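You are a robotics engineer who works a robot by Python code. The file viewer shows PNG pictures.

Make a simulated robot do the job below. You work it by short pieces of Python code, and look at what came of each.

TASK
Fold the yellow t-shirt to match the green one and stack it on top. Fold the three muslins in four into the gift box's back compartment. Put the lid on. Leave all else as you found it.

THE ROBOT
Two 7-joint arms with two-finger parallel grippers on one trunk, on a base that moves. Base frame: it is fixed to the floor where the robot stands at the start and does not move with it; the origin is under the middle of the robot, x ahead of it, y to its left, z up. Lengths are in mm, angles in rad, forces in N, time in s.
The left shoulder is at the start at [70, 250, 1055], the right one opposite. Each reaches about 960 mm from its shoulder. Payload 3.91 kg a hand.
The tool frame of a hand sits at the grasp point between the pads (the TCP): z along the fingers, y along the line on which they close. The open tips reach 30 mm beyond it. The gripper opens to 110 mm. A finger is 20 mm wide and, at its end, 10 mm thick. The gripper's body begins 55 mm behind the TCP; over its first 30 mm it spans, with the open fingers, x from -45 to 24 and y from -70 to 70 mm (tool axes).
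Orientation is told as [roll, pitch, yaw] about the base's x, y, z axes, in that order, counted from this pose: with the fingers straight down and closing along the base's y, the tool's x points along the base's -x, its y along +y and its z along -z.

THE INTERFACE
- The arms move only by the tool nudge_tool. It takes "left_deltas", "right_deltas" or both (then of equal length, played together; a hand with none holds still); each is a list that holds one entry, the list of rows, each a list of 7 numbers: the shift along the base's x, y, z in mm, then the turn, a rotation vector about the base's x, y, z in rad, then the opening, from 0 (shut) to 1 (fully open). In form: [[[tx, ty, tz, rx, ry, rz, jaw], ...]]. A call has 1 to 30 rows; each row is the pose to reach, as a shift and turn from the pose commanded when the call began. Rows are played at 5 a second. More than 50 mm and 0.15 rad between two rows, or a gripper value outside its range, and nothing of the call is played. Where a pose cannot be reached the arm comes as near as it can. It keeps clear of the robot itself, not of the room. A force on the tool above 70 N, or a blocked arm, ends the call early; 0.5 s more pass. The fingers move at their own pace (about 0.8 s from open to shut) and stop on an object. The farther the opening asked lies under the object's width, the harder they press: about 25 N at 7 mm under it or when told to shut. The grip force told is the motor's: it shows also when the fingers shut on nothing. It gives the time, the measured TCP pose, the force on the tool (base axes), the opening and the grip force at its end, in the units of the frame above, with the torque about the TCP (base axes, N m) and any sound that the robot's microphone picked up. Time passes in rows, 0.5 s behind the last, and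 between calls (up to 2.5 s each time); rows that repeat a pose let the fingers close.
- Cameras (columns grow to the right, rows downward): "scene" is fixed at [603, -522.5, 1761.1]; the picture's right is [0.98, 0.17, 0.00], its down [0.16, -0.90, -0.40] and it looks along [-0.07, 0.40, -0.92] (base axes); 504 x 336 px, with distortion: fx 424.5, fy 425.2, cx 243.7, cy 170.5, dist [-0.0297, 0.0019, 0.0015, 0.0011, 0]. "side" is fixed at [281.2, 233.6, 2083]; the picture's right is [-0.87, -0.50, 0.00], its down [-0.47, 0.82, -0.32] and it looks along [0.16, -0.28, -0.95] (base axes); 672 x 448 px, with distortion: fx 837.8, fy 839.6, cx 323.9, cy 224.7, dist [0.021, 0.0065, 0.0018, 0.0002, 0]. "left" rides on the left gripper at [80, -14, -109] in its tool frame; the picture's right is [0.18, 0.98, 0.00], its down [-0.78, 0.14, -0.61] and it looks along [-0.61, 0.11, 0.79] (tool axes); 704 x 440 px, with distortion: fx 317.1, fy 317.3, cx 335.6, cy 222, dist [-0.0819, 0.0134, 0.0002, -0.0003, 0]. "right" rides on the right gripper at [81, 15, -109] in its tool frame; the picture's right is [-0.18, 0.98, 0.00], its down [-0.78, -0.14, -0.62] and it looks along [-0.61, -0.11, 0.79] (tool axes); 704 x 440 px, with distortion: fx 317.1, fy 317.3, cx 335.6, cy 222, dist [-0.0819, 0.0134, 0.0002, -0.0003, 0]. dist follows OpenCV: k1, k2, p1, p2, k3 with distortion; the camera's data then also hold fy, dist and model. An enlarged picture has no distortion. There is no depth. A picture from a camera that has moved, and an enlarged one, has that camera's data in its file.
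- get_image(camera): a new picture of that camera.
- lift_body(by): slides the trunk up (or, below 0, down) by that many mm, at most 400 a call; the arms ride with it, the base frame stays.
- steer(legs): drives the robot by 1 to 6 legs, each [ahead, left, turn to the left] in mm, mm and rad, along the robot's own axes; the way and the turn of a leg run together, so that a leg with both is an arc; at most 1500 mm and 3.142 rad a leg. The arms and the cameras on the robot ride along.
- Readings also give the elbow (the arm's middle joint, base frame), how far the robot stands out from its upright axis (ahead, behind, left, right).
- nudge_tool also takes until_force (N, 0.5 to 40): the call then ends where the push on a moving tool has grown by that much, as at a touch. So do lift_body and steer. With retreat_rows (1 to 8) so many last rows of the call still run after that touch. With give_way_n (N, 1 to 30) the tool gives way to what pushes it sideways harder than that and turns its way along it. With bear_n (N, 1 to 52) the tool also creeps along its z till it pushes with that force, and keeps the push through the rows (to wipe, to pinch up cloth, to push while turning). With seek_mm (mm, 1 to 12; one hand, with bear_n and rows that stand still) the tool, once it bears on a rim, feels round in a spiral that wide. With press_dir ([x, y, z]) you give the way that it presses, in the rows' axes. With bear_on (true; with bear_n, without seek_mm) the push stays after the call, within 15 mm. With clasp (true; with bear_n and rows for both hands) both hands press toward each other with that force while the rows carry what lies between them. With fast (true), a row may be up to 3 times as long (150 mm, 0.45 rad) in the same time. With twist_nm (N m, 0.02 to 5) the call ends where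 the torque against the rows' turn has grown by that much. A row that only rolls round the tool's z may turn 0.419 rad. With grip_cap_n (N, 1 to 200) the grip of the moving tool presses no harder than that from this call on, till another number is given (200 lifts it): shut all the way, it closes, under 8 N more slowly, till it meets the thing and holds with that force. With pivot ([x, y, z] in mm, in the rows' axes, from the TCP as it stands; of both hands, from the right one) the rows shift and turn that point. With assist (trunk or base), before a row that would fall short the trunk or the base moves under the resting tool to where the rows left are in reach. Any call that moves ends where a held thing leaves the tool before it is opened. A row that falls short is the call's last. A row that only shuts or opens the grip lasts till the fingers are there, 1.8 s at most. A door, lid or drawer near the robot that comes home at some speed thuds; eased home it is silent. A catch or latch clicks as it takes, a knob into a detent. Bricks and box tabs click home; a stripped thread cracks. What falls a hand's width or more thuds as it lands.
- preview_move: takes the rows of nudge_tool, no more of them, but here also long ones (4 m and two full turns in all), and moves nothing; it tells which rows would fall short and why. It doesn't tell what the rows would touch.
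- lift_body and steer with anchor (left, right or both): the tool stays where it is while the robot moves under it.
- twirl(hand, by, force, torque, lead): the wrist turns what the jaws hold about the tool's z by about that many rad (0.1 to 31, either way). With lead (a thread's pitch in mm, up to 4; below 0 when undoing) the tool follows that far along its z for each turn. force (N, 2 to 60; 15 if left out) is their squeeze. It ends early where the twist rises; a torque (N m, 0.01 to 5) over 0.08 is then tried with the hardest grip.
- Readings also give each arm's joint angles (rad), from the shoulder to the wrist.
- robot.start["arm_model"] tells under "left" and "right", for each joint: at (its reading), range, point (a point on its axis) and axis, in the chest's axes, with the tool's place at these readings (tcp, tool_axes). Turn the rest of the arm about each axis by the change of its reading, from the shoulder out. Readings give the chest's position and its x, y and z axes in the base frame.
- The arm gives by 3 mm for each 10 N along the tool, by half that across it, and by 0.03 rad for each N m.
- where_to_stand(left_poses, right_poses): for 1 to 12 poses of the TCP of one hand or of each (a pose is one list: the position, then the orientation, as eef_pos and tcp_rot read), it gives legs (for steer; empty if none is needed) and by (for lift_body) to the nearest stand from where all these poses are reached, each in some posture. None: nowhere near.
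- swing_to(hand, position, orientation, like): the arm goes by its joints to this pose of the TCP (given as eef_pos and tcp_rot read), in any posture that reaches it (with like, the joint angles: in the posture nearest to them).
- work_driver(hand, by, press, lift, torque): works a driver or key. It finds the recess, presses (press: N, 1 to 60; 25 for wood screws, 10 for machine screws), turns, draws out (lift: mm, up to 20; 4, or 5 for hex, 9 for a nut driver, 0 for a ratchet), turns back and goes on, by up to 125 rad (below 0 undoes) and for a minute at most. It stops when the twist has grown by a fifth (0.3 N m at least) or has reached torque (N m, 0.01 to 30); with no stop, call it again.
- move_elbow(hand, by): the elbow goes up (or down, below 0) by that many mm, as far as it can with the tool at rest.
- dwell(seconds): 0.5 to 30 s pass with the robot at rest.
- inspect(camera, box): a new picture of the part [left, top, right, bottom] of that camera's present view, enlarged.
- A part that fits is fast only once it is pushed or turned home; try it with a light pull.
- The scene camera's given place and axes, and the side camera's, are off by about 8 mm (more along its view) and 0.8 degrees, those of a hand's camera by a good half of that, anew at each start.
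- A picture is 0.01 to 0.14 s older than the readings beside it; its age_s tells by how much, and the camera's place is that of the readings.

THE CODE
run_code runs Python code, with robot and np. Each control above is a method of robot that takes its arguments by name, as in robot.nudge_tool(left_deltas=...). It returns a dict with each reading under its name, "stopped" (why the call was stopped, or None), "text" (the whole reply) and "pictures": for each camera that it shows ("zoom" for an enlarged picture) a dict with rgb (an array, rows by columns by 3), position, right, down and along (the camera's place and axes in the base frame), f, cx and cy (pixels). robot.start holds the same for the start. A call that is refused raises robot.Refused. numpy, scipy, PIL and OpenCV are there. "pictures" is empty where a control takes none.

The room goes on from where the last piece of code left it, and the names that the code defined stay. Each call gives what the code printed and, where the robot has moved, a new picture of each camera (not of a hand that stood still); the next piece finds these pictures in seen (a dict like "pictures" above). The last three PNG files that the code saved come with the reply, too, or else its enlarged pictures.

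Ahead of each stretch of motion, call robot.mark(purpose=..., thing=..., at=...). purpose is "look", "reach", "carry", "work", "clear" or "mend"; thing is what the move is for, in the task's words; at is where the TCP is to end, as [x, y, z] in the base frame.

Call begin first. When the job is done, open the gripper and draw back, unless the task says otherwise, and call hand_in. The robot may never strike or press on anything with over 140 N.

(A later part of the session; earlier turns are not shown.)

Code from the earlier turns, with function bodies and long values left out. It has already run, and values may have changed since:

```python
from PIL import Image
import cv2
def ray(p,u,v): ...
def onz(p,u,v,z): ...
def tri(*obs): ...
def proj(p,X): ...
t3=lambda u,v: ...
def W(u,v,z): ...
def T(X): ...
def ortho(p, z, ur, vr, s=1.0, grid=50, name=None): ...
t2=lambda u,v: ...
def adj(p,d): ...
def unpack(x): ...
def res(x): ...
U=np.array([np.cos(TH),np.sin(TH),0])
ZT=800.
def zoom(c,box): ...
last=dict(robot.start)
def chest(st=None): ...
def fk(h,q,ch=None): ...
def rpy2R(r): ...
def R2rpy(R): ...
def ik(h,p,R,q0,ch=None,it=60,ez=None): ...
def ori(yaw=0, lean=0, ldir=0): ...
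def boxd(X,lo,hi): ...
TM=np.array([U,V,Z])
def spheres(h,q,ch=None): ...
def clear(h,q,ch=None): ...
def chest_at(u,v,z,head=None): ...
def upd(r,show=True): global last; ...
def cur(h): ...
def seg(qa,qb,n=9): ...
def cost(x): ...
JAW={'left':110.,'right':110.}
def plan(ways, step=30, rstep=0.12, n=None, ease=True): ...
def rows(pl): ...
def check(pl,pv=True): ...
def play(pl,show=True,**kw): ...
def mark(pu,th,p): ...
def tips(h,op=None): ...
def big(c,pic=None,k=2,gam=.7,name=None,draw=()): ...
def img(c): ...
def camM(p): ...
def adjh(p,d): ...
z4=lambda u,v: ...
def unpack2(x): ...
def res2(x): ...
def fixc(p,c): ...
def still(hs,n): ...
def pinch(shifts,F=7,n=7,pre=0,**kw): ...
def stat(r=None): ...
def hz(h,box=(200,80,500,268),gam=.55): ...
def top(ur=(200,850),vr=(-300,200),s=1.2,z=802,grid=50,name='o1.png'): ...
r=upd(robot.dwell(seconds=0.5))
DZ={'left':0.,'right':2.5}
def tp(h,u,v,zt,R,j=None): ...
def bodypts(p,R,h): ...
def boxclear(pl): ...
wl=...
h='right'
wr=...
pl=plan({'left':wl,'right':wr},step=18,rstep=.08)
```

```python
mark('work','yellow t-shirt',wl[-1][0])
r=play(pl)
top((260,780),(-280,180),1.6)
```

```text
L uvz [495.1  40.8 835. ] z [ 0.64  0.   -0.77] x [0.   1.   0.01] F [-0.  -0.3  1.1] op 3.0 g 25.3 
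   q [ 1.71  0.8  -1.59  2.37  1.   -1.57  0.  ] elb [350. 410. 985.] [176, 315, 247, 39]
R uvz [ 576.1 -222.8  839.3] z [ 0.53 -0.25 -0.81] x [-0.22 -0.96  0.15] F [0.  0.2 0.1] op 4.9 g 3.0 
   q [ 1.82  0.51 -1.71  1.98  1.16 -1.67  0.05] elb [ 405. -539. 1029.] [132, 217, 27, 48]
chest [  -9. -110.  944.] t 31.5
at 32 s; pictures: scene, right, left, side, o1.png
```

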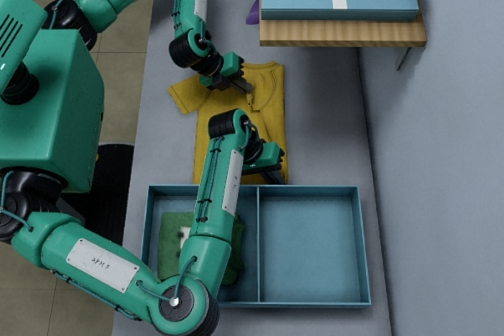

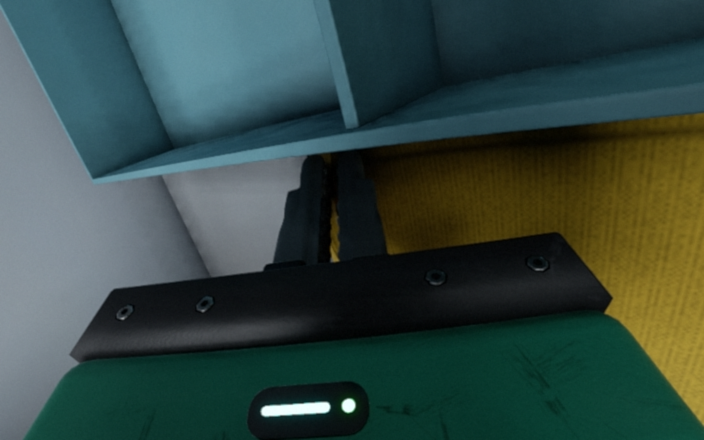

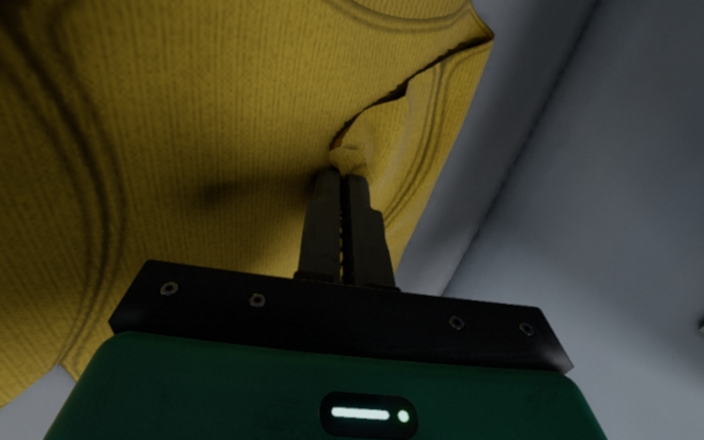

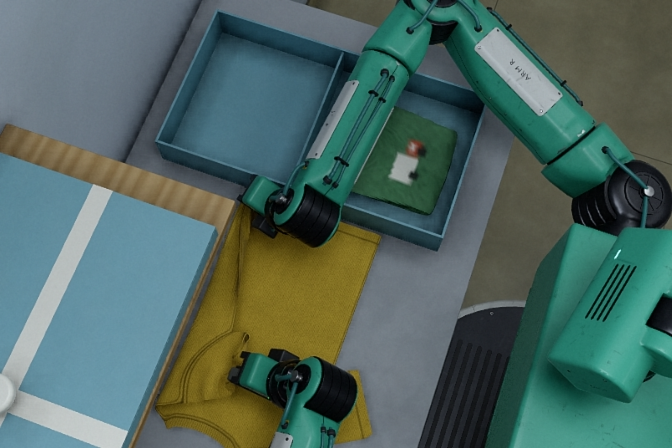

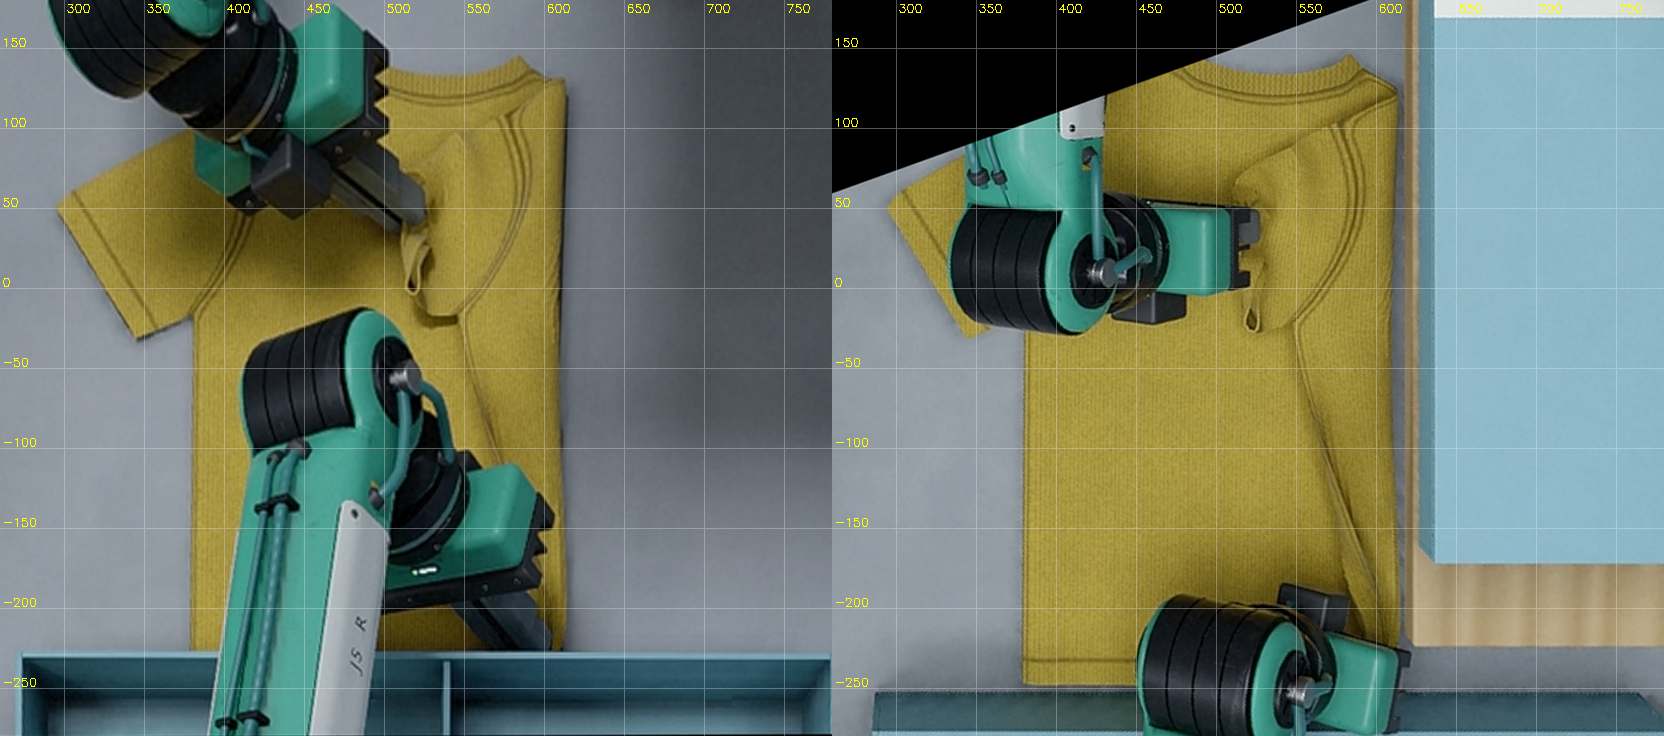

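```python
Rl=ori(-90,40,0);Rr=ori(80,36,-25)
mark('clear','yellow t-shirt',W(400,40,870))
h='left';wl=[tp(h,514,40,19,Rl,14),tp(h,510,40,23,Rl,24),tp(h,485,40,28,Rl,26),tp(h,455,40,42,ori(-90,28,0),30),tp(h,400,45,50,ori(-90,10,0),32)]
h='right';wr=[tp(h,592,-230,19,Rr,14),tp(h,588,-230,23,Rr,24),tp(h,563,-229,27,Rr,26),tp(h,530,-228,40,ori(83,25,-25),30),tp(h,450,-228,50,ori(88,8,-25),32)]
a=plan({'left':wl[:2],'right':wr[:2]},n=4,ease=False)
r=play(a,show=False)
pl=plan({'left':wl[2:],'right':wr[2:]},step=18,rstep=.09);check(pl);boxclear(pl)
r=play(pl)
top((260,780),(-280,180),1.6)
```

```text
chk left 9 rows {'shelf': 138, 'wall': 325, 'box': 247, 'table': 50} err 0.0 q [ 1.8   0.8  -1.41  2.33  1.74 -1.69 -0.02]
 chk right 9 rows {'shelf': 111, 'wall': 227, 'box': 29, 'table': 56} err 0.0 q [ 1.83  0.63 -1.49  2.12  1.74 -1.71 -0.04]
 arms apart 131
 pv: every row is in reach
 body left box 246.0 table 43.4
 body right box 24.6 table 47.5
L uvz [394.8  45.7 879.4] z [ 0.18  0.   -0.98] x [-0.  1.  0.] F [0.2 0.4 0. ] op 33.1 g 0.1 
   q [ 1.81  0.8  -1.41  2.35  1.74 -1.69 -0.01] elb [ 343.  412. 1017.] [142, 370, 261, 109]
R uvz [ 445.9 -226.6  882.8] z [ 0.12 -0.06 -0.99] x [-0.04 -1.    0.05] F [ 0.2 -0.   0.1] op 33.1 g 0.0 
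   q [ 1.83  0.63 -1.48  2.13  1.74 -1.72 -0.04] elb [ 379. -583. 1032.] [125, 314, 61, 113]
chest [  -9. -111.  945.] t 35.6
at 36 s; pictures: scene, right, left, side, o1.png
```

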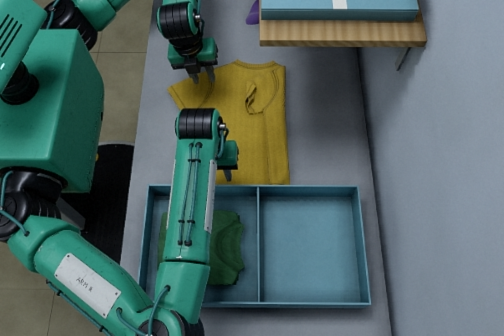

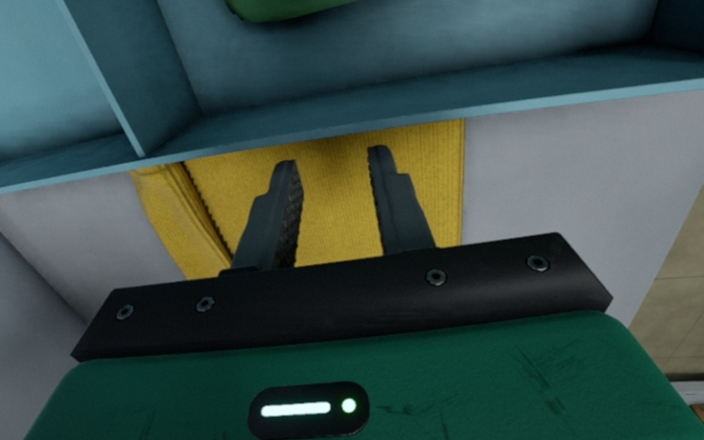

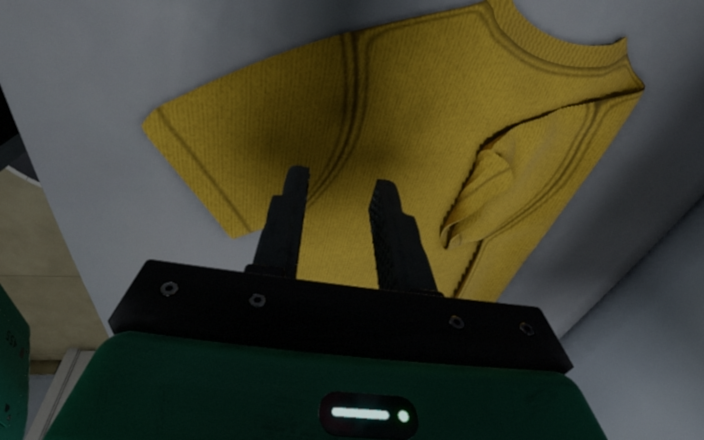

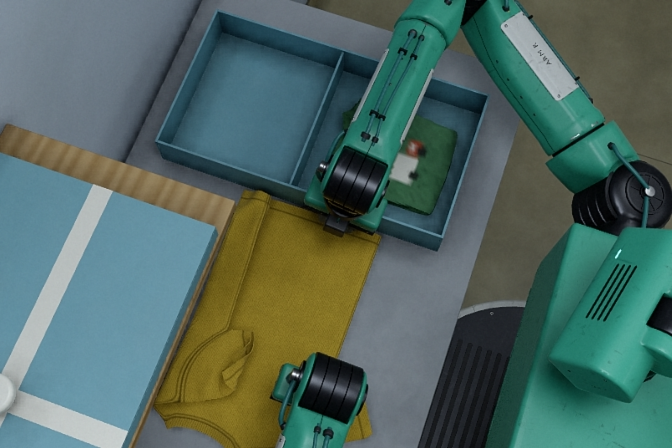

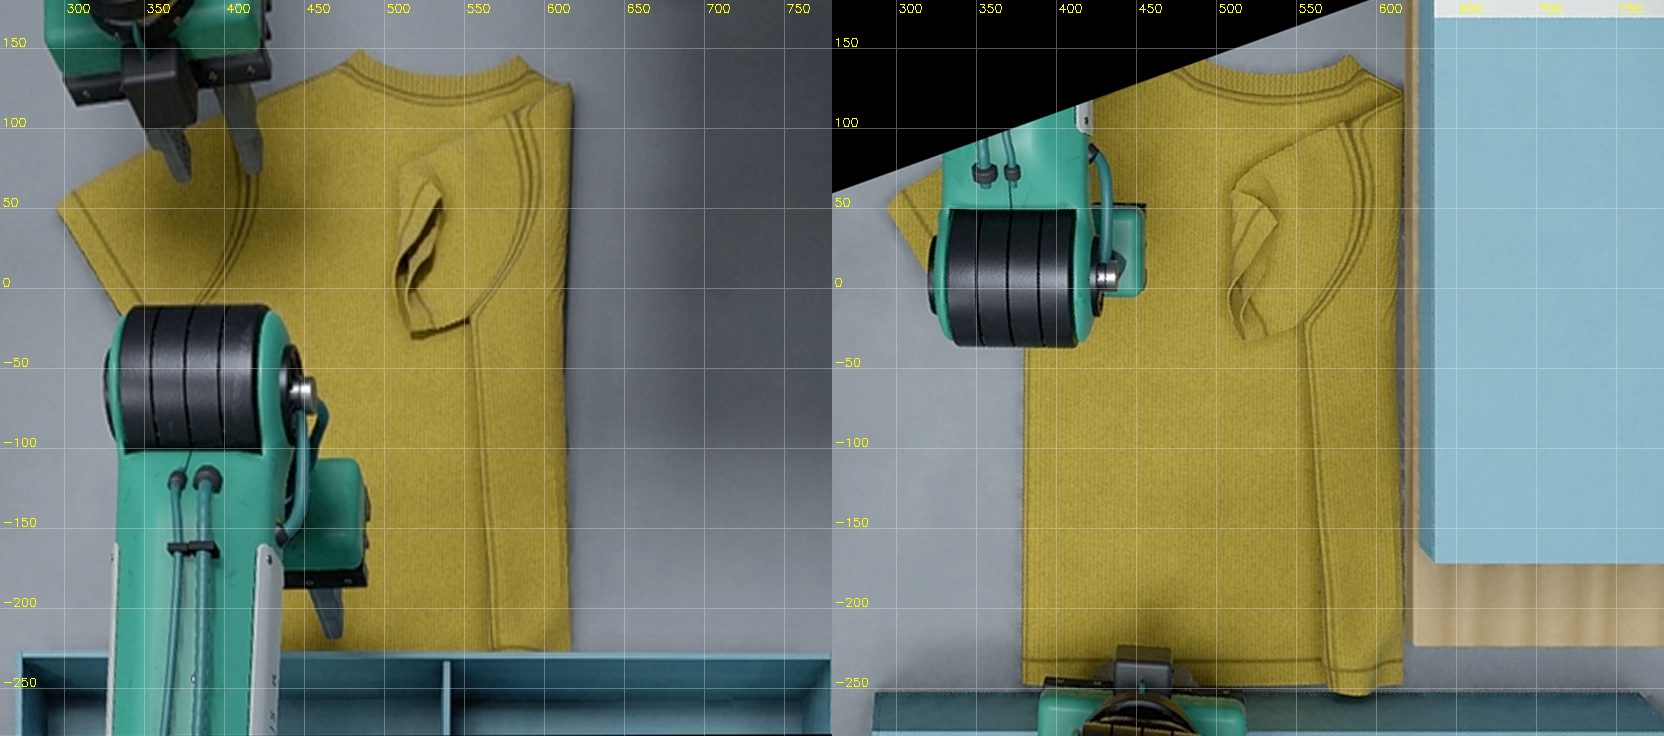

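```python
def zat(c,X,half):
    p=img(c);px=proj(p,X)[0];H,Wd=p['rgb'].shape[:2];hx=half;hy=half*H/Wd
    x0=np.clip(px[0]-hx,0,Wd-2*hx);y0=np.clip(px[1]-hy,0,H-2*hy)
    return zoom(c,[x0,y0,x0+2*hx,y0+2*hy])
def sheet(pics,name='h.png',gam=.6,H=500):
    Image.fromarray(np.hstack([cv2.resize((255*(p['rgb']/255.)**gam).astype('uint8'),(int(p['rgb'].shape[1]*H/p['rgb'].shape[0]),H),interpolation=cv2.INTER_CUBIC) for p in pics])).save(name)
X=W(525,30,808)
ZZ=[zat('left',X,110),zat('scene',X,42),zat('side',X,60)]
sheet(ZZ,H=420)
```

```text
at 36 s; pictures: h.png
```

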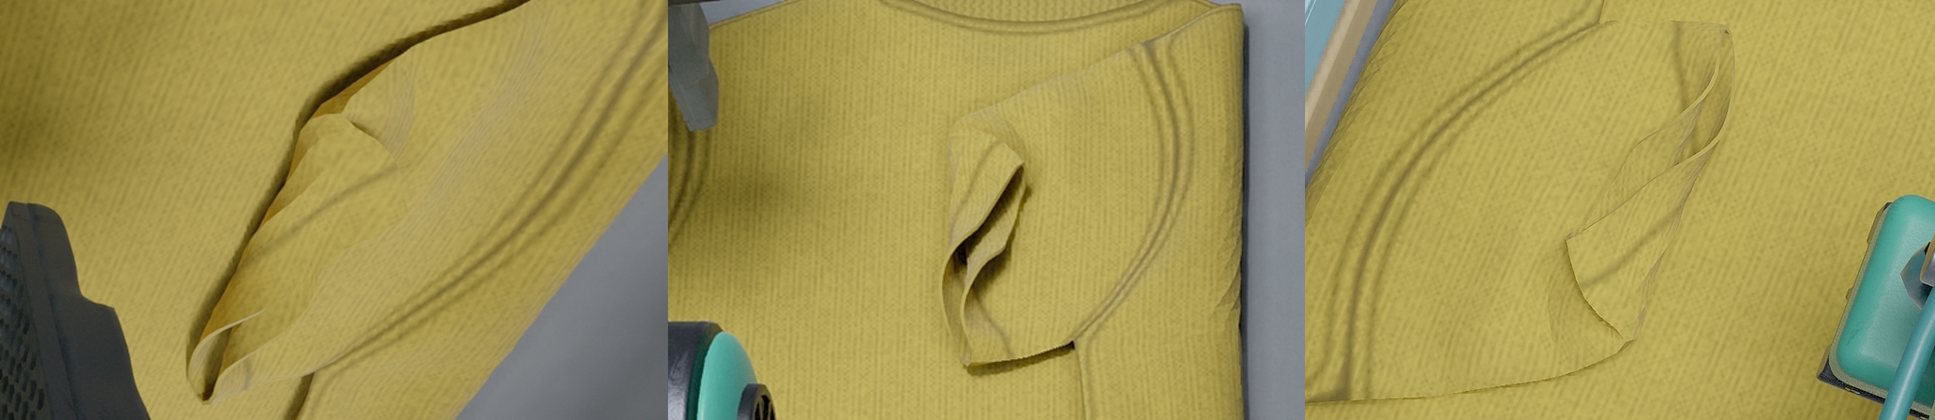

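```python
def sp(pics,i,x,y,H):
    off=sum(int(p['rgb'].shape[1]*H/p['rgb'].shape[0]) for p in pics[:i]);k=pics[i]['rgb'].shape[0]/H
    return (pics[i],(x-off+.5)*k-.5,(y+.5)*k-.5)
def trs(pics,H,*pts):
    ws=np.cumsum([int(p['rgb'].shape[1]*H/p['rgb'].shape[0]) for p in pics])
    X,e=tri(*[sp(pics,int(np.searchsorted(ws,x)),x,y,H) for x,y in pts]);return T(X).round(1),e
print(trs(ZZ,420,(397,163),(1023,165),(1567,238)))
print(trs(ZZ,420,(205,400),(968,365),(1730,31)))
print(trs(ZZ,420,(313,374),(1072,342),(1601,22)))
```

```text
(array([535.5,  46.2, 813. ]), [3.1, 2.1, 4.3])
(array([515.5, -31.8, 811.1]), [1.1, 1.1, 1.7])
(array([551.5, -22.1, 809. ]), [1.5, 1.0, 1.5])
at 36 s; pictures: none, as the robot has not moved
```

```python
h='left';R=ori(-90)
mark('mend','yellow t-shirt',W(440,42,865))
pl=plan({'left':[tp(h,500,44,45,R,10),tp(h,555,44,32,R,0),tp(h,556,44,10,R,0)]},step=28);check(pl,False);r=play(pl,show=False)
pl=plan({'left':[tp(h,545,44,8,R,0),tp(h,505,44,9,R,0),tp(h,470,44,11,R,0),tp(h,430,44,35,R,0)]},step=14);r=play(pl)
top((260,780),(-280,180),1.6)
```

```text
chk left 8 rows {'shelf': 43, 'wall': 191, 'box': 254, 'table': 92} err 0.0 q [ 1.68  0.66 -1.5   1.79  1.69 -1.69 -0.43]
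 arms apart 160
L uvz [430.2  44.1 865.6] z [-0. -0. -1.] x [ 0.  1. -0.] F [ 0.   0.  -0.2] op 0.0 g 18.5 
   q [ 1.74  0.78 -1.43  2.17  1.82 -1.71 -0.14] elb [355. 404. 999.] [91, 321, 260, 101]
R uvz [ 446.2 -226.7  882.7] z [ 0.12 -0.06 -0.99] x [-0.04 -1.    0.06] F [ 0.1 -0.1  0. ] op 33.1 g 0.1 
   q [ 1.83  0.63 -1.48  2.13  1.74 -1.72 -0.04] elb [ 379. -582. 1032.] [125, 313, 61, 113]
chest [  -9. -111.  945.] t 40.1
at 40 s; pictures: scene, left, side, o1.png
```

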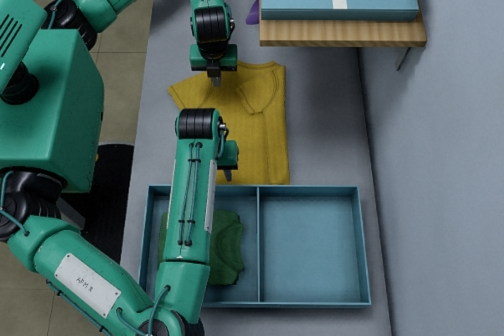

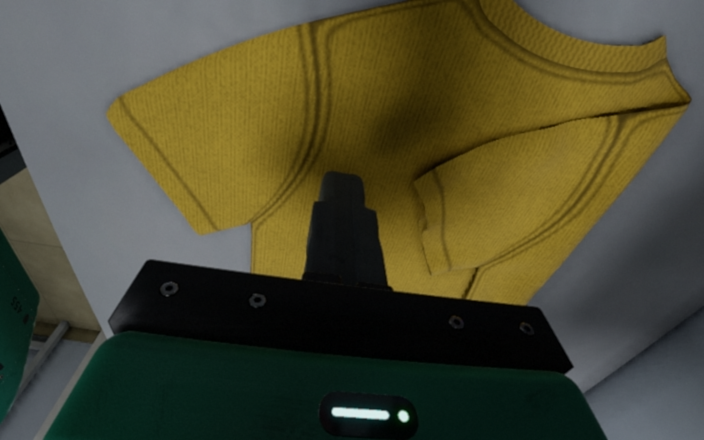

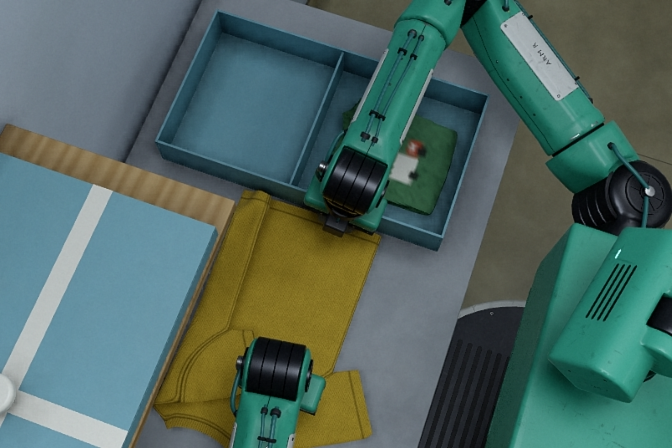

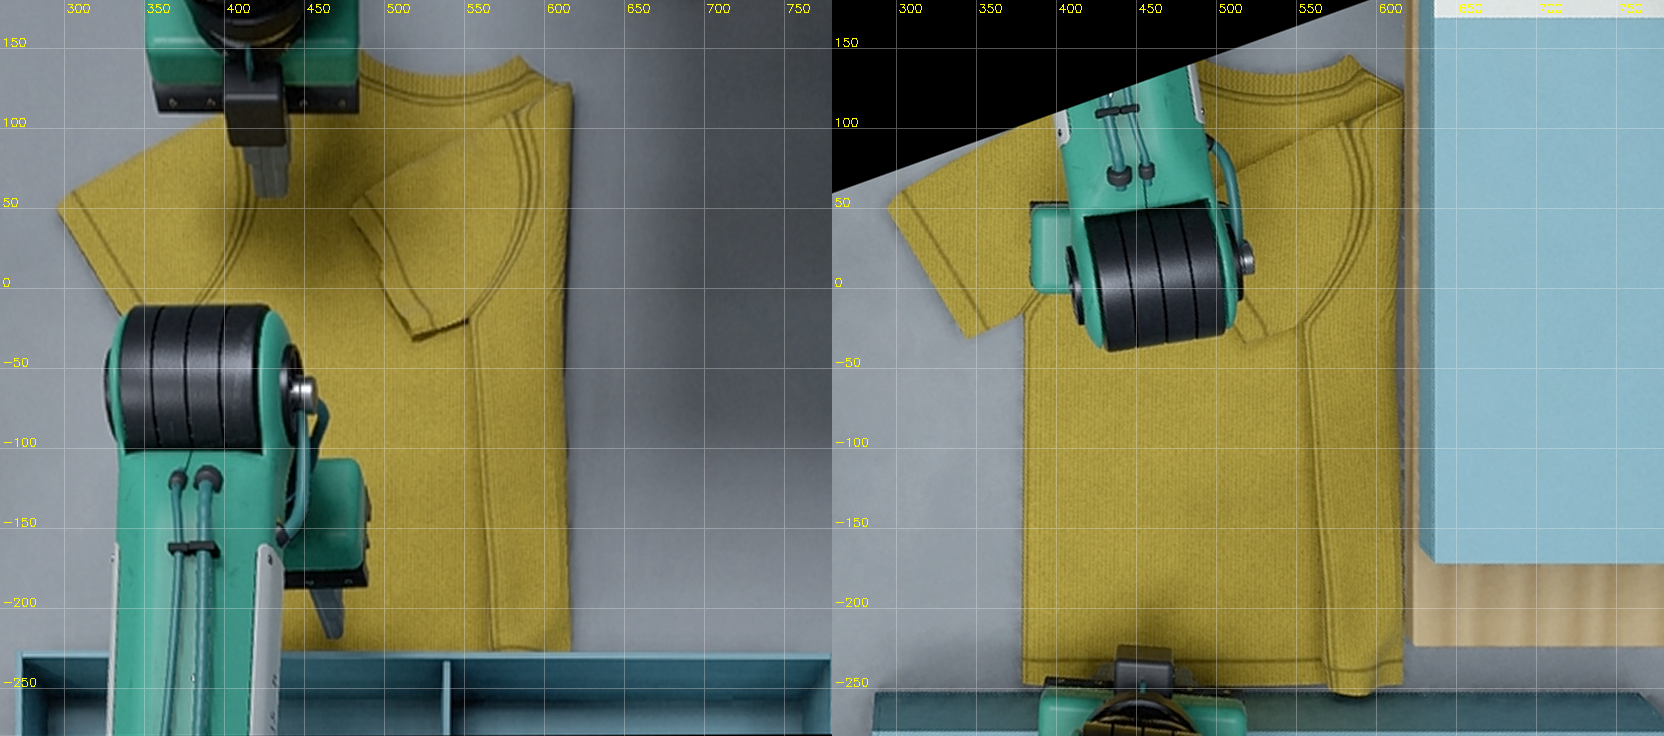

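```python
def pinch(shifts,F=7,pre=6,stepj=6,**kw):
    pl={};n=int(max(3,round(max(JAW[h] for h in shifts)/stepj)))
    for h,s in shifts.items():
        p,R=cur(h);j=JAW[h];s=np.array(s,float)
        pl[h]=[(p,R,j)]*pre+[(p+s*min(1,(i+1)/n),R,j*(1-i/n)) for i in range(n+1)]+[(p+s,R,0)]
    return play(pl,bear_n=F,**kw)
mark('reach','yellow t-shirt',W(320,47,832))
h='left';wl=[tp(h,330,47,28,ori(-90),28),tp(h,321,47,7,ori(-90),28)]
h='right';wr=[tp(h,406,-229,30,ori(90),30),tp(h,402,-229,7,ori(90),30)]
pl=plan({'left':wl,'right':wr},step=24);check(pl);boxclear(pl);r=play(pl)
Image.fromarray(np.hstack([hz('left'),hz('right')])).save('h.png')
```

```text
chk left 6 rows {'shelf': 102, 'wall': 334, 'box': 256, 'table': 91} err 0.0 q [ 1.74  0.81 -1.43  2.48  1.85 -1.64  0.11]
 chk right 6 rows {'shelf': 127, 'wall': 315, 'box': 26, 'table': 94} err 0.0 q [ 1.74  0.68 -1.49  2.22  1.78 -1.64 -0.02]
 arms apart 163
 pv: every row is in reach
 body left box 254.1 table 92.0
 body right box 26.5 table 94.5
L uvz [321.   46.  836.6] z [ 0.  0. -1.] x [0. 1. 0.] F [ 0.3 -0.2 -0.1] op 28.1 g 0.2 
   q [ 1.74  0.81 -1.43  2.49  1.85 -1.64  0.13] elb [345. 414. 998.] [172, 405, 255, 92]
R uvz [ 402.1 -228.9  838.9] z [ 0.  0. -1.] x [-0. -1.  0.] F [0.  0.  0.1] op 30.0 g 0.1 
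   q [ 1.74  0.68 -1.49  2.23  1.79 -1.64 -0.01] elb [ 375. -597. 1002.] [167, 349, 27, 95]
chest [  -9. -111.  945.] t 41.8
at 42 s; pictures: scene, right, left, side, h.png
```

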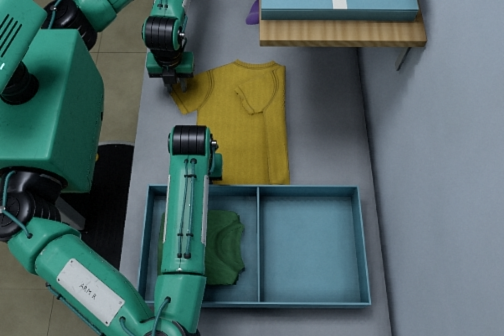

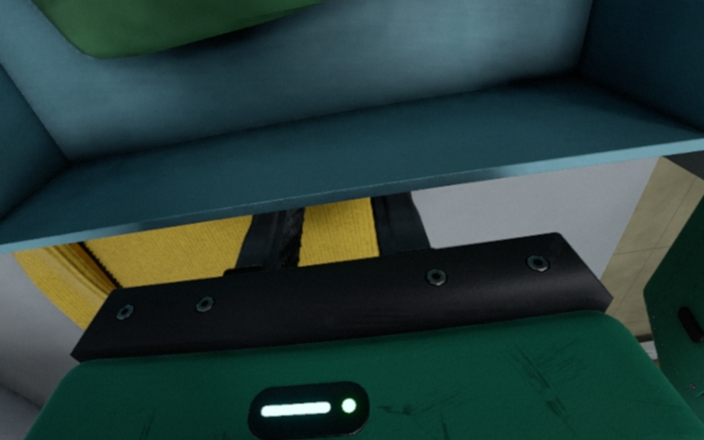

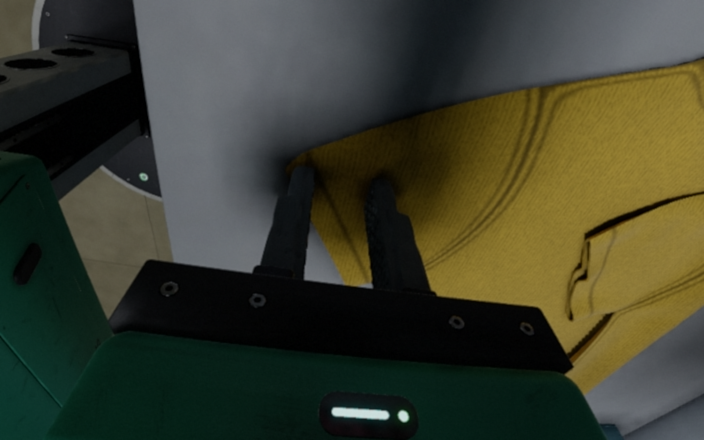

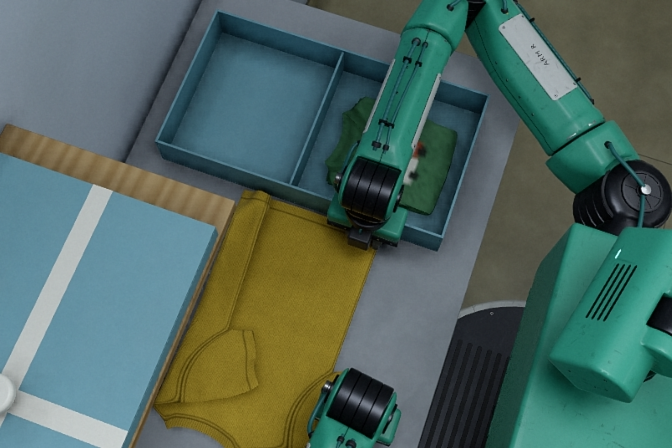

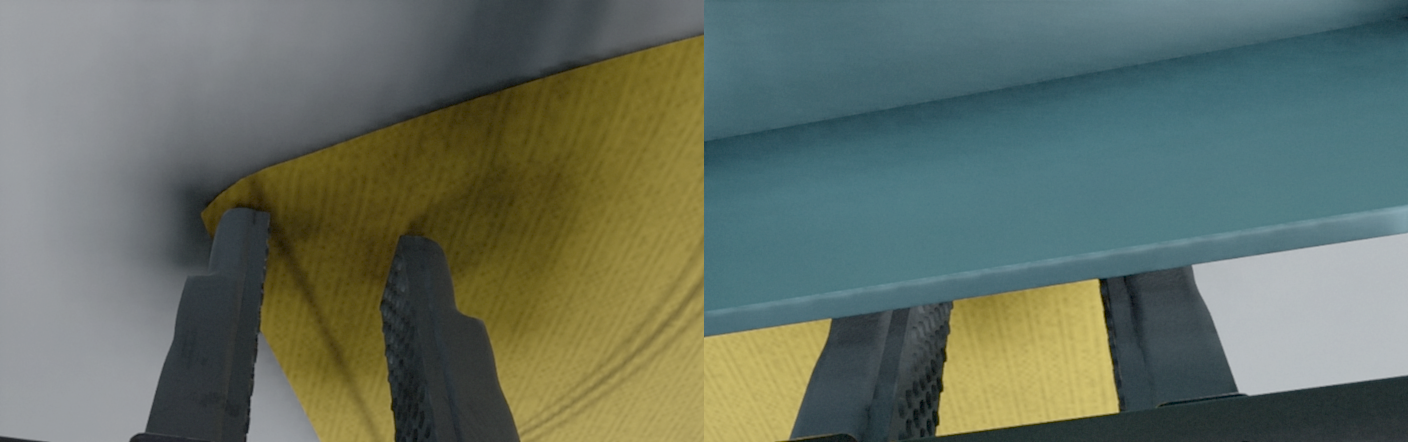

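```python
mark('work','yellow t-shirt',W(333,47,832))
r=pinch({'left':12*U,'right':12*U},pre=5)
Image.fromarray(np.hstack([hz('left'),hz('right')])).save('h.png')
top((260,780),(-280,180),1.6)
```

```text
L uvz [332.1  46.3 832.2] z [ 0.01 -0.   -1.  ] x [0. 1. 0.] F [ 0.6 -0.1  7.1] op 0.0 g 19.2 
   q [ 1.72  0.81 -1.44  2.46  1.82 -1.64  0.1 ] elb [344. 415. 992.] [176, 406, 255, 88]
R uvz [ 413.6 -228.5  833.1] z [-0. -0. -1.] x [-0. -1.  0.] F [-1.3 -0.3  7.3] op 6.1 g 3.2 
   q [ 1.72  0.67 -1.5   2.2   1.77 -1.64 -0.04] elb [ 377. -595.  997.] [163, 338, 22, 89]
chest [ -10. -111.  945.] t 49.1
at 49 s; pictures: scene, right, left, side, h.png, o1.png
```

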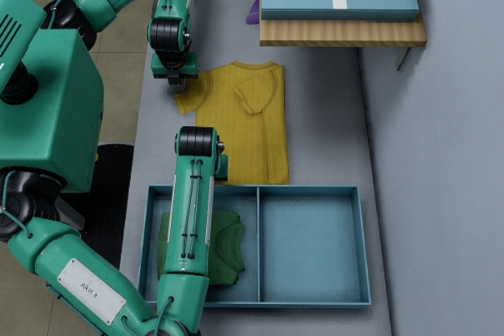

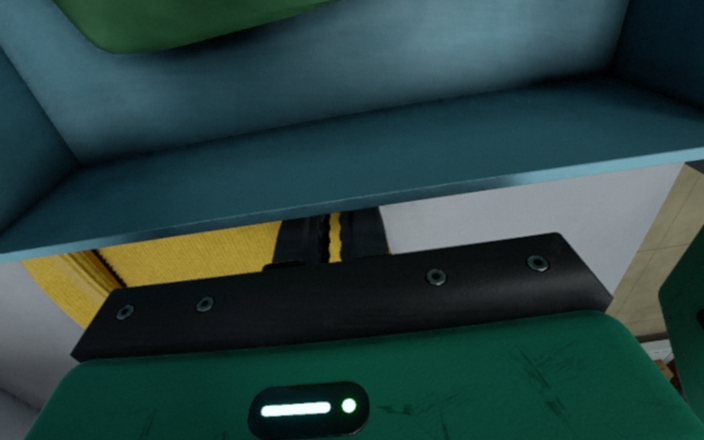

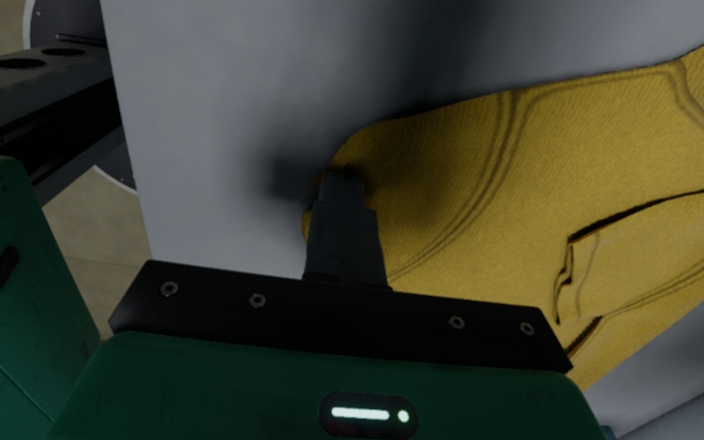

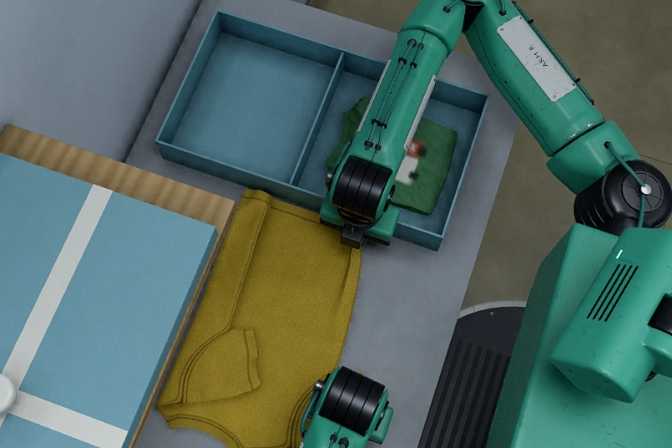

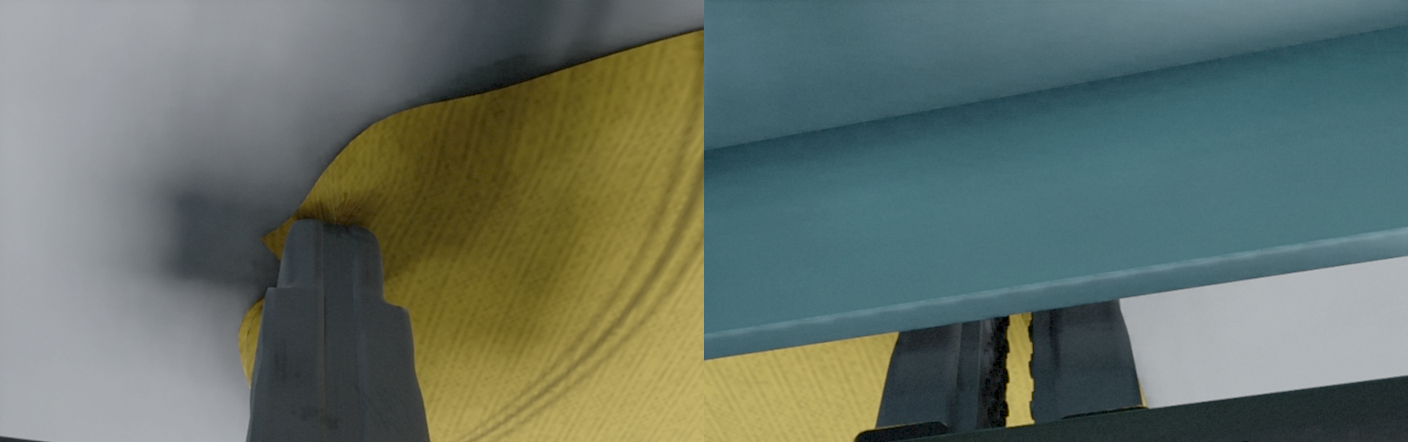

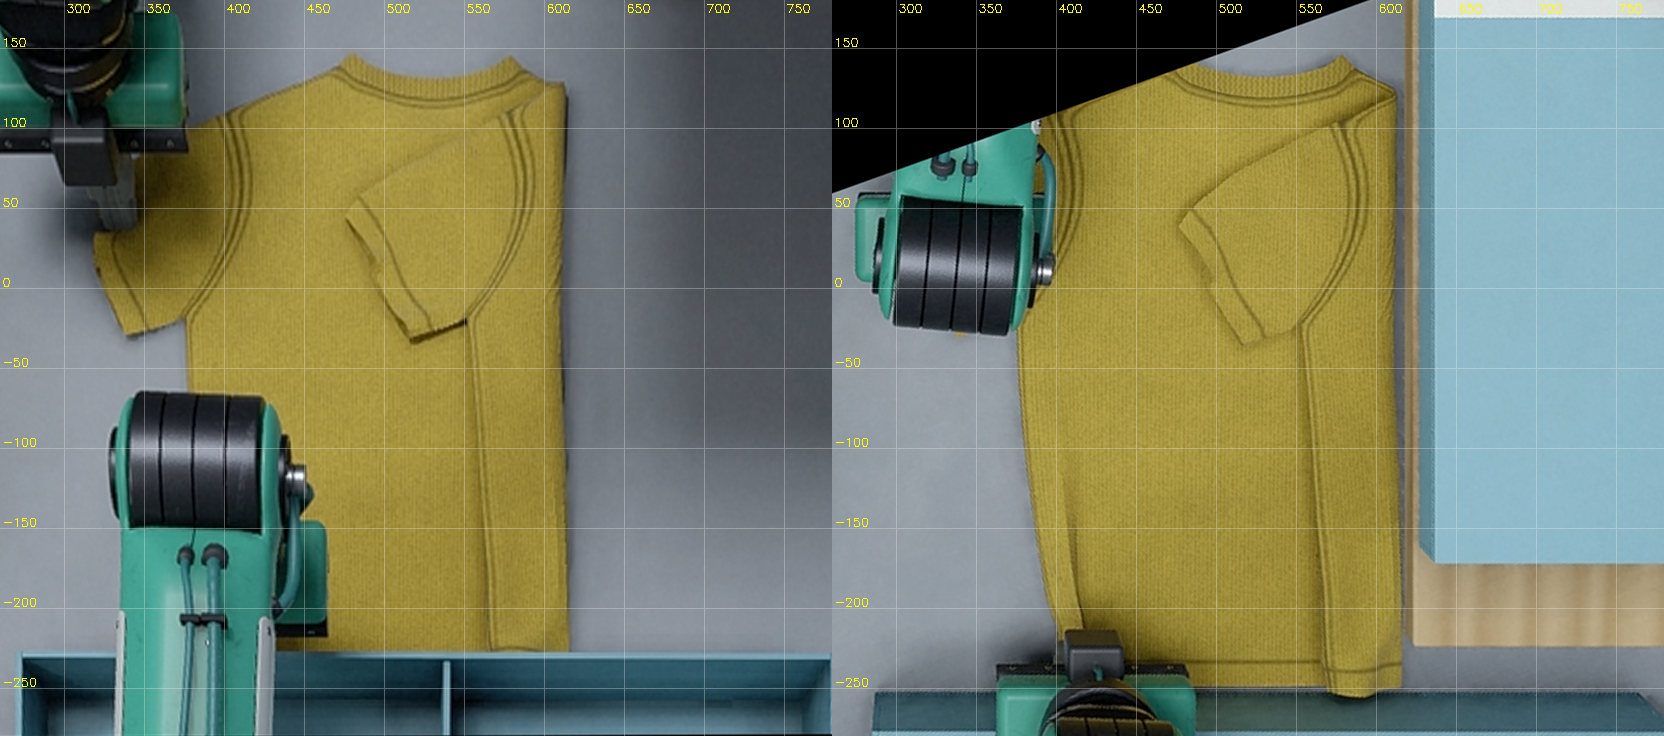

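```python
mark('work','yellow t-shirt',W(345,46,865))
h='left';wl=[tp(h,345,46,35,ori(-90,2,180),0)]
h='right';wr=[tp(h,424,-229,24,ori(91,3,205),0)]
pl=plan({'left':wl,'right':wr},n=4,ease=False);r=play(pl)
Image.fromarray(np.hstack([hz('left'),hz('right')])).save('h.png')
```

```text
L uvz [346.7  46.5 862.9] z [-0.04 -0.   -1.  ] x [-0.  1. -0.] F [-0.   0.3 -0.5] op 0.0 g 19.4 
   q [ 1.76  0.81 -1.39  2.38  1.93 -1.69  0.04] elb [ 344.  414. 1004.] [155, 402, 260, 104]
R uvz [ 425.6 -228.5  855.1] z [-0.04 -0.01 -1.  ] x [ 0.01 -1.    0.01] F [0.2 0.3 0. ] op 5.7 g 1.5 
   q [ 1.75  0.66 -1.47  2.13  1.84 -1.69 -0.09] elb [ 379. -591. 1006.] [139, 323, 41, 103]
chest [  -9. -110.  945.] t 50.8
at 51 s; pictures: scene, right, left, side, h.png
```

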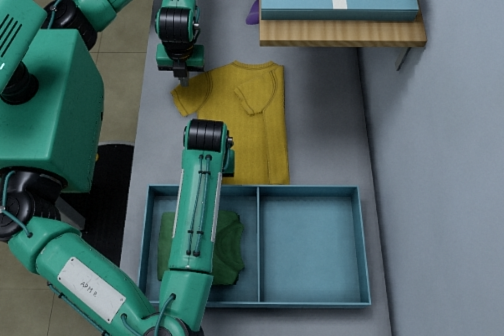

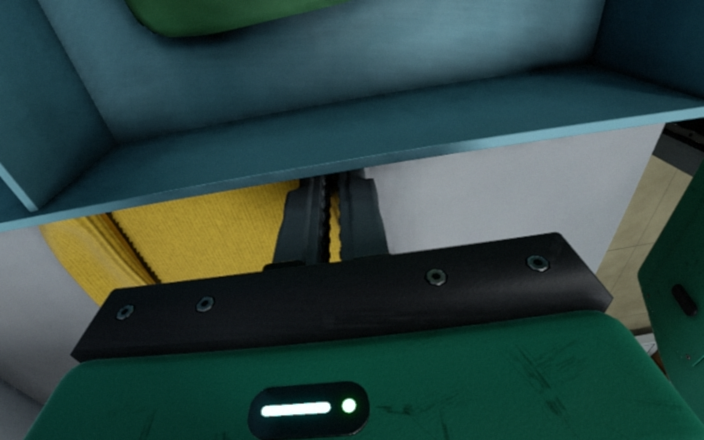

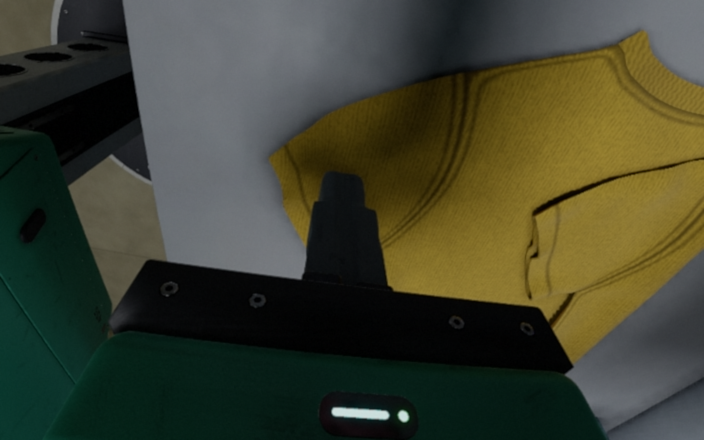

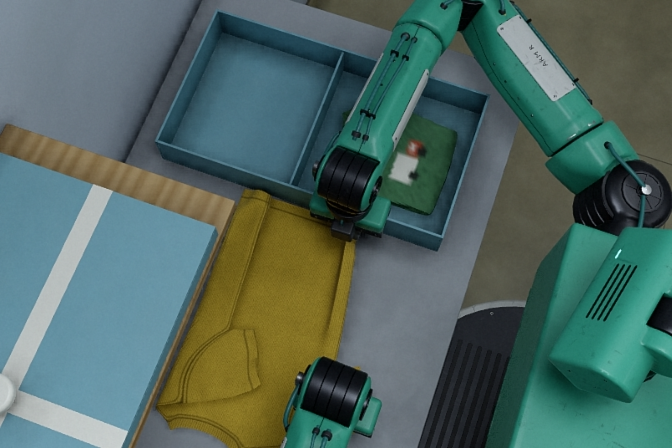

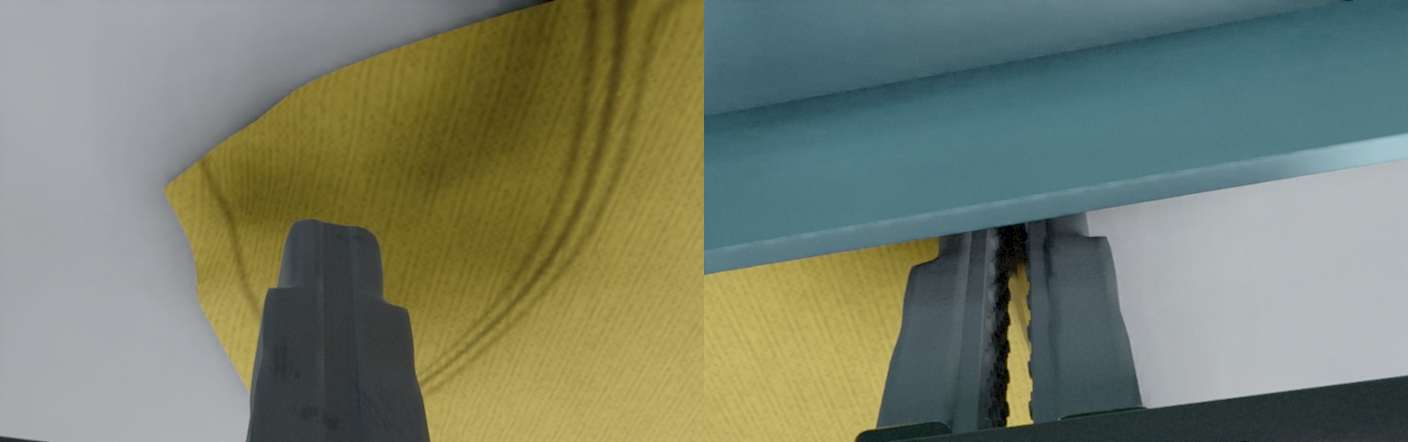

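```python
def hortho(h,ur,vr,z=802,s=3,grid=20,name='o1.png',gam=.6):
    im=ortho(img(h),z,ur,vr,s,grid);im=(255*(im/255.)**gam).astype('uint8')
    if name: Image.fromarray(im).save(name)
    return im
hortho('left',(270,470),(-60,140));
```

```text
at 51 s; pictures: o1.png
```

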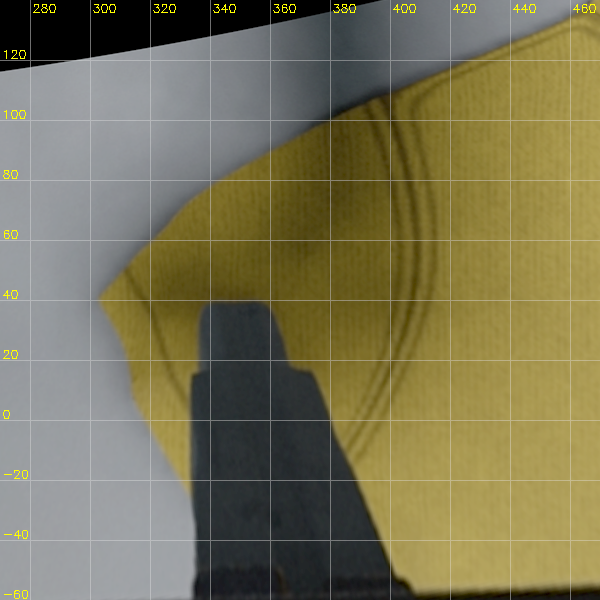

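```python
def pinch(shifts,F=7,pre=5,stepj=7,**kw):
    pl={};n=int(max(2,round((max(JAW[h] for h in shifts)-14)/stepj)))
    for h,s in shifts.items():
        p,R=cur(h);j=JAW[h];s=np.array(s,float)
        js=list(np.linspace(j,14,n+1))+[0,0,0]
        pl[h]=[(p,R,j)]*pre+[(p+s*(1-js[min(i+1,len(js)-1)]/j),R,js[i]) for i in range(len(js))]
    return play(pl,bear_n=F,**kw)
mark('mend','yellow t-shirt',W(332,38,832))
h='left';pl=plan({'left':[tp(h,334,39,24,ori(-90),36),tp(h,332,38,7,ori(-90),36)]},n=4,ease=False);r=play(pl,show=False)
r=pinch({'left':13*U},F=8)
Image.fromarray(np.hstack([hz('left'),hz('right')])).save('h.png')
```

```text
L uvz [344.7  37.6 832.1] z [ 0.  0. -1.] x [-0.  1.  0.] F [ 0.5  0.9 10.1] op 4.6 g 7.7 
   q [ 1.71  0.78 -1.43  2.42  1.81 -1.65  0.09] elb [354. 406. 989.] [172, 397, 246, 88]
R uvz [ 425.4 -228.7  855. ] z [-0.04 -0.01 -1.  ] x [ 0.01 -1.    0.01] F [0.1 0.2 0.1] op 5.7 g 2.4 
   q [ 1.75  0.66 -1.47  2.13  1.84 -1.69 -0.1 ] elb [ 379. -591. 1005.] [139, 323, 41, 103]
chest [ -10. -111.  945.] t 59.6
at 60 s; pictures: scene, left, side, h.png
```

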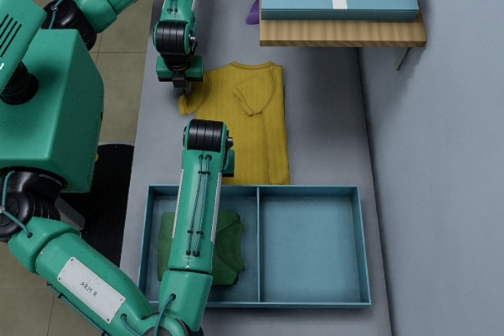

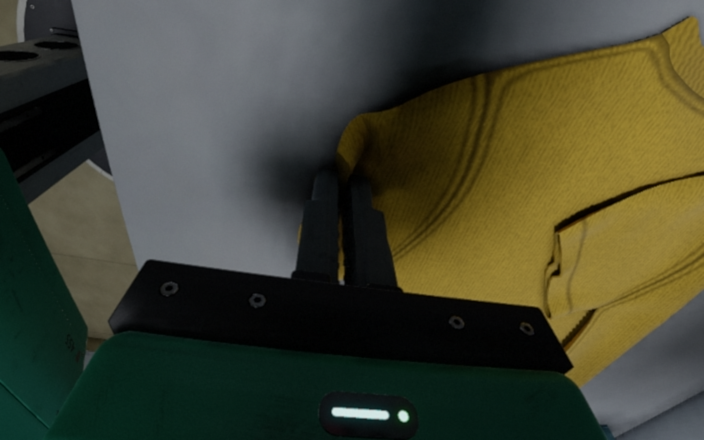

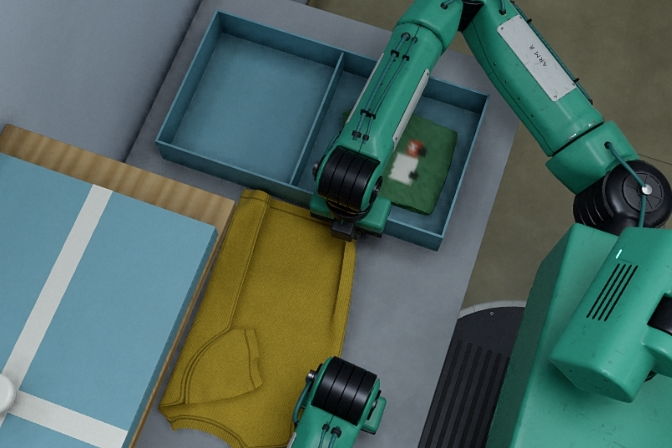

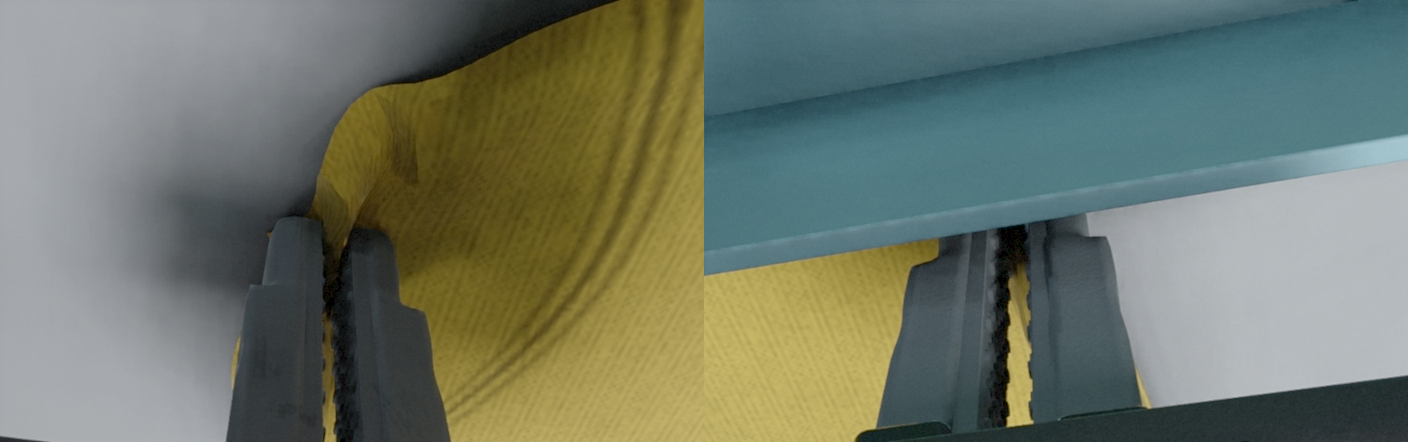

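```python
h='left';wl=[tp(h,356,38,35,ori(-90,2,180),0),tp(h,402,38,62,ori(-90,8,180)),tp(h,460,38,62,ori(-90,15,180)),tp(h,508,38,45,ori(-90,22,180)),tp(h,538,38,21,ori(-90,27,180))]
h='right';wr=[tp(h,430,-229,28,ori(91,5,205),0),tp(h,443,-229,39,ori(93,12,205)),tp(h,458,-229,40,ori(96,21,205)),tp(h,470,-229,30,ori(98,30,205)),tp(h,475,-229,16,ori(100,36,205))]
pl=plan({'left':wl,'right':wr},step=18,rstep=.08);t=check(pl);boxclear(pl)
if 'every' in t:
    mark('work','yellow t-shirt',wl[-1][0]);r=play(pl)
    top((360,700),(-280,180),1.6)
```

```text
chk left 16 rows {'shelf': 32, 'wall': 132, 'box': 245, 'table': 69} err 0.0 q [ 1.63  0.54 -1.48  1.49  2.03 -1.95 -0.51]
 chk right 16 rows {'shelf': 90, 'wall': 177, 'box': 28, 'table': 48} err 1.0 q [ 1.75  0.41 -1.69  1.58  2.17 -1.99 -0.51]
 arms apart 118
 pv: every row is in reach
 body left box 244.0 table 64.0
 body right box 23.8 table 39.5
L uvz [551.7  38.  844.6] z [-0.46  0.   -0.89] x [0. 1. 0.] F [ 0.1  0.1 -0.9] op 4.2 g 6.8 
   q [ 1.76  0.55 -1.67  1.51  2.13 -1.84 -0.56] elb [ 405.  328. 1010.] [89, 135, 245, 69]
R uvz [ 491.5 -221.   842.3] z [-0.53 -0.25 -0.81] x [ 0.23 -0.96  0.15] F [0.2 0.5 0.1] op 3.8 g 24.4 
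   q [ 1.9   0.39 -1.88  1.6   2.27 -1.87 -0.59] elb [ 416. -495. 1060.] [121, 181, 30, 50]
chest [  -8. -110.  945.] t 66.1
at 66 s; pictures: scene, right, left, side, o1.png
```

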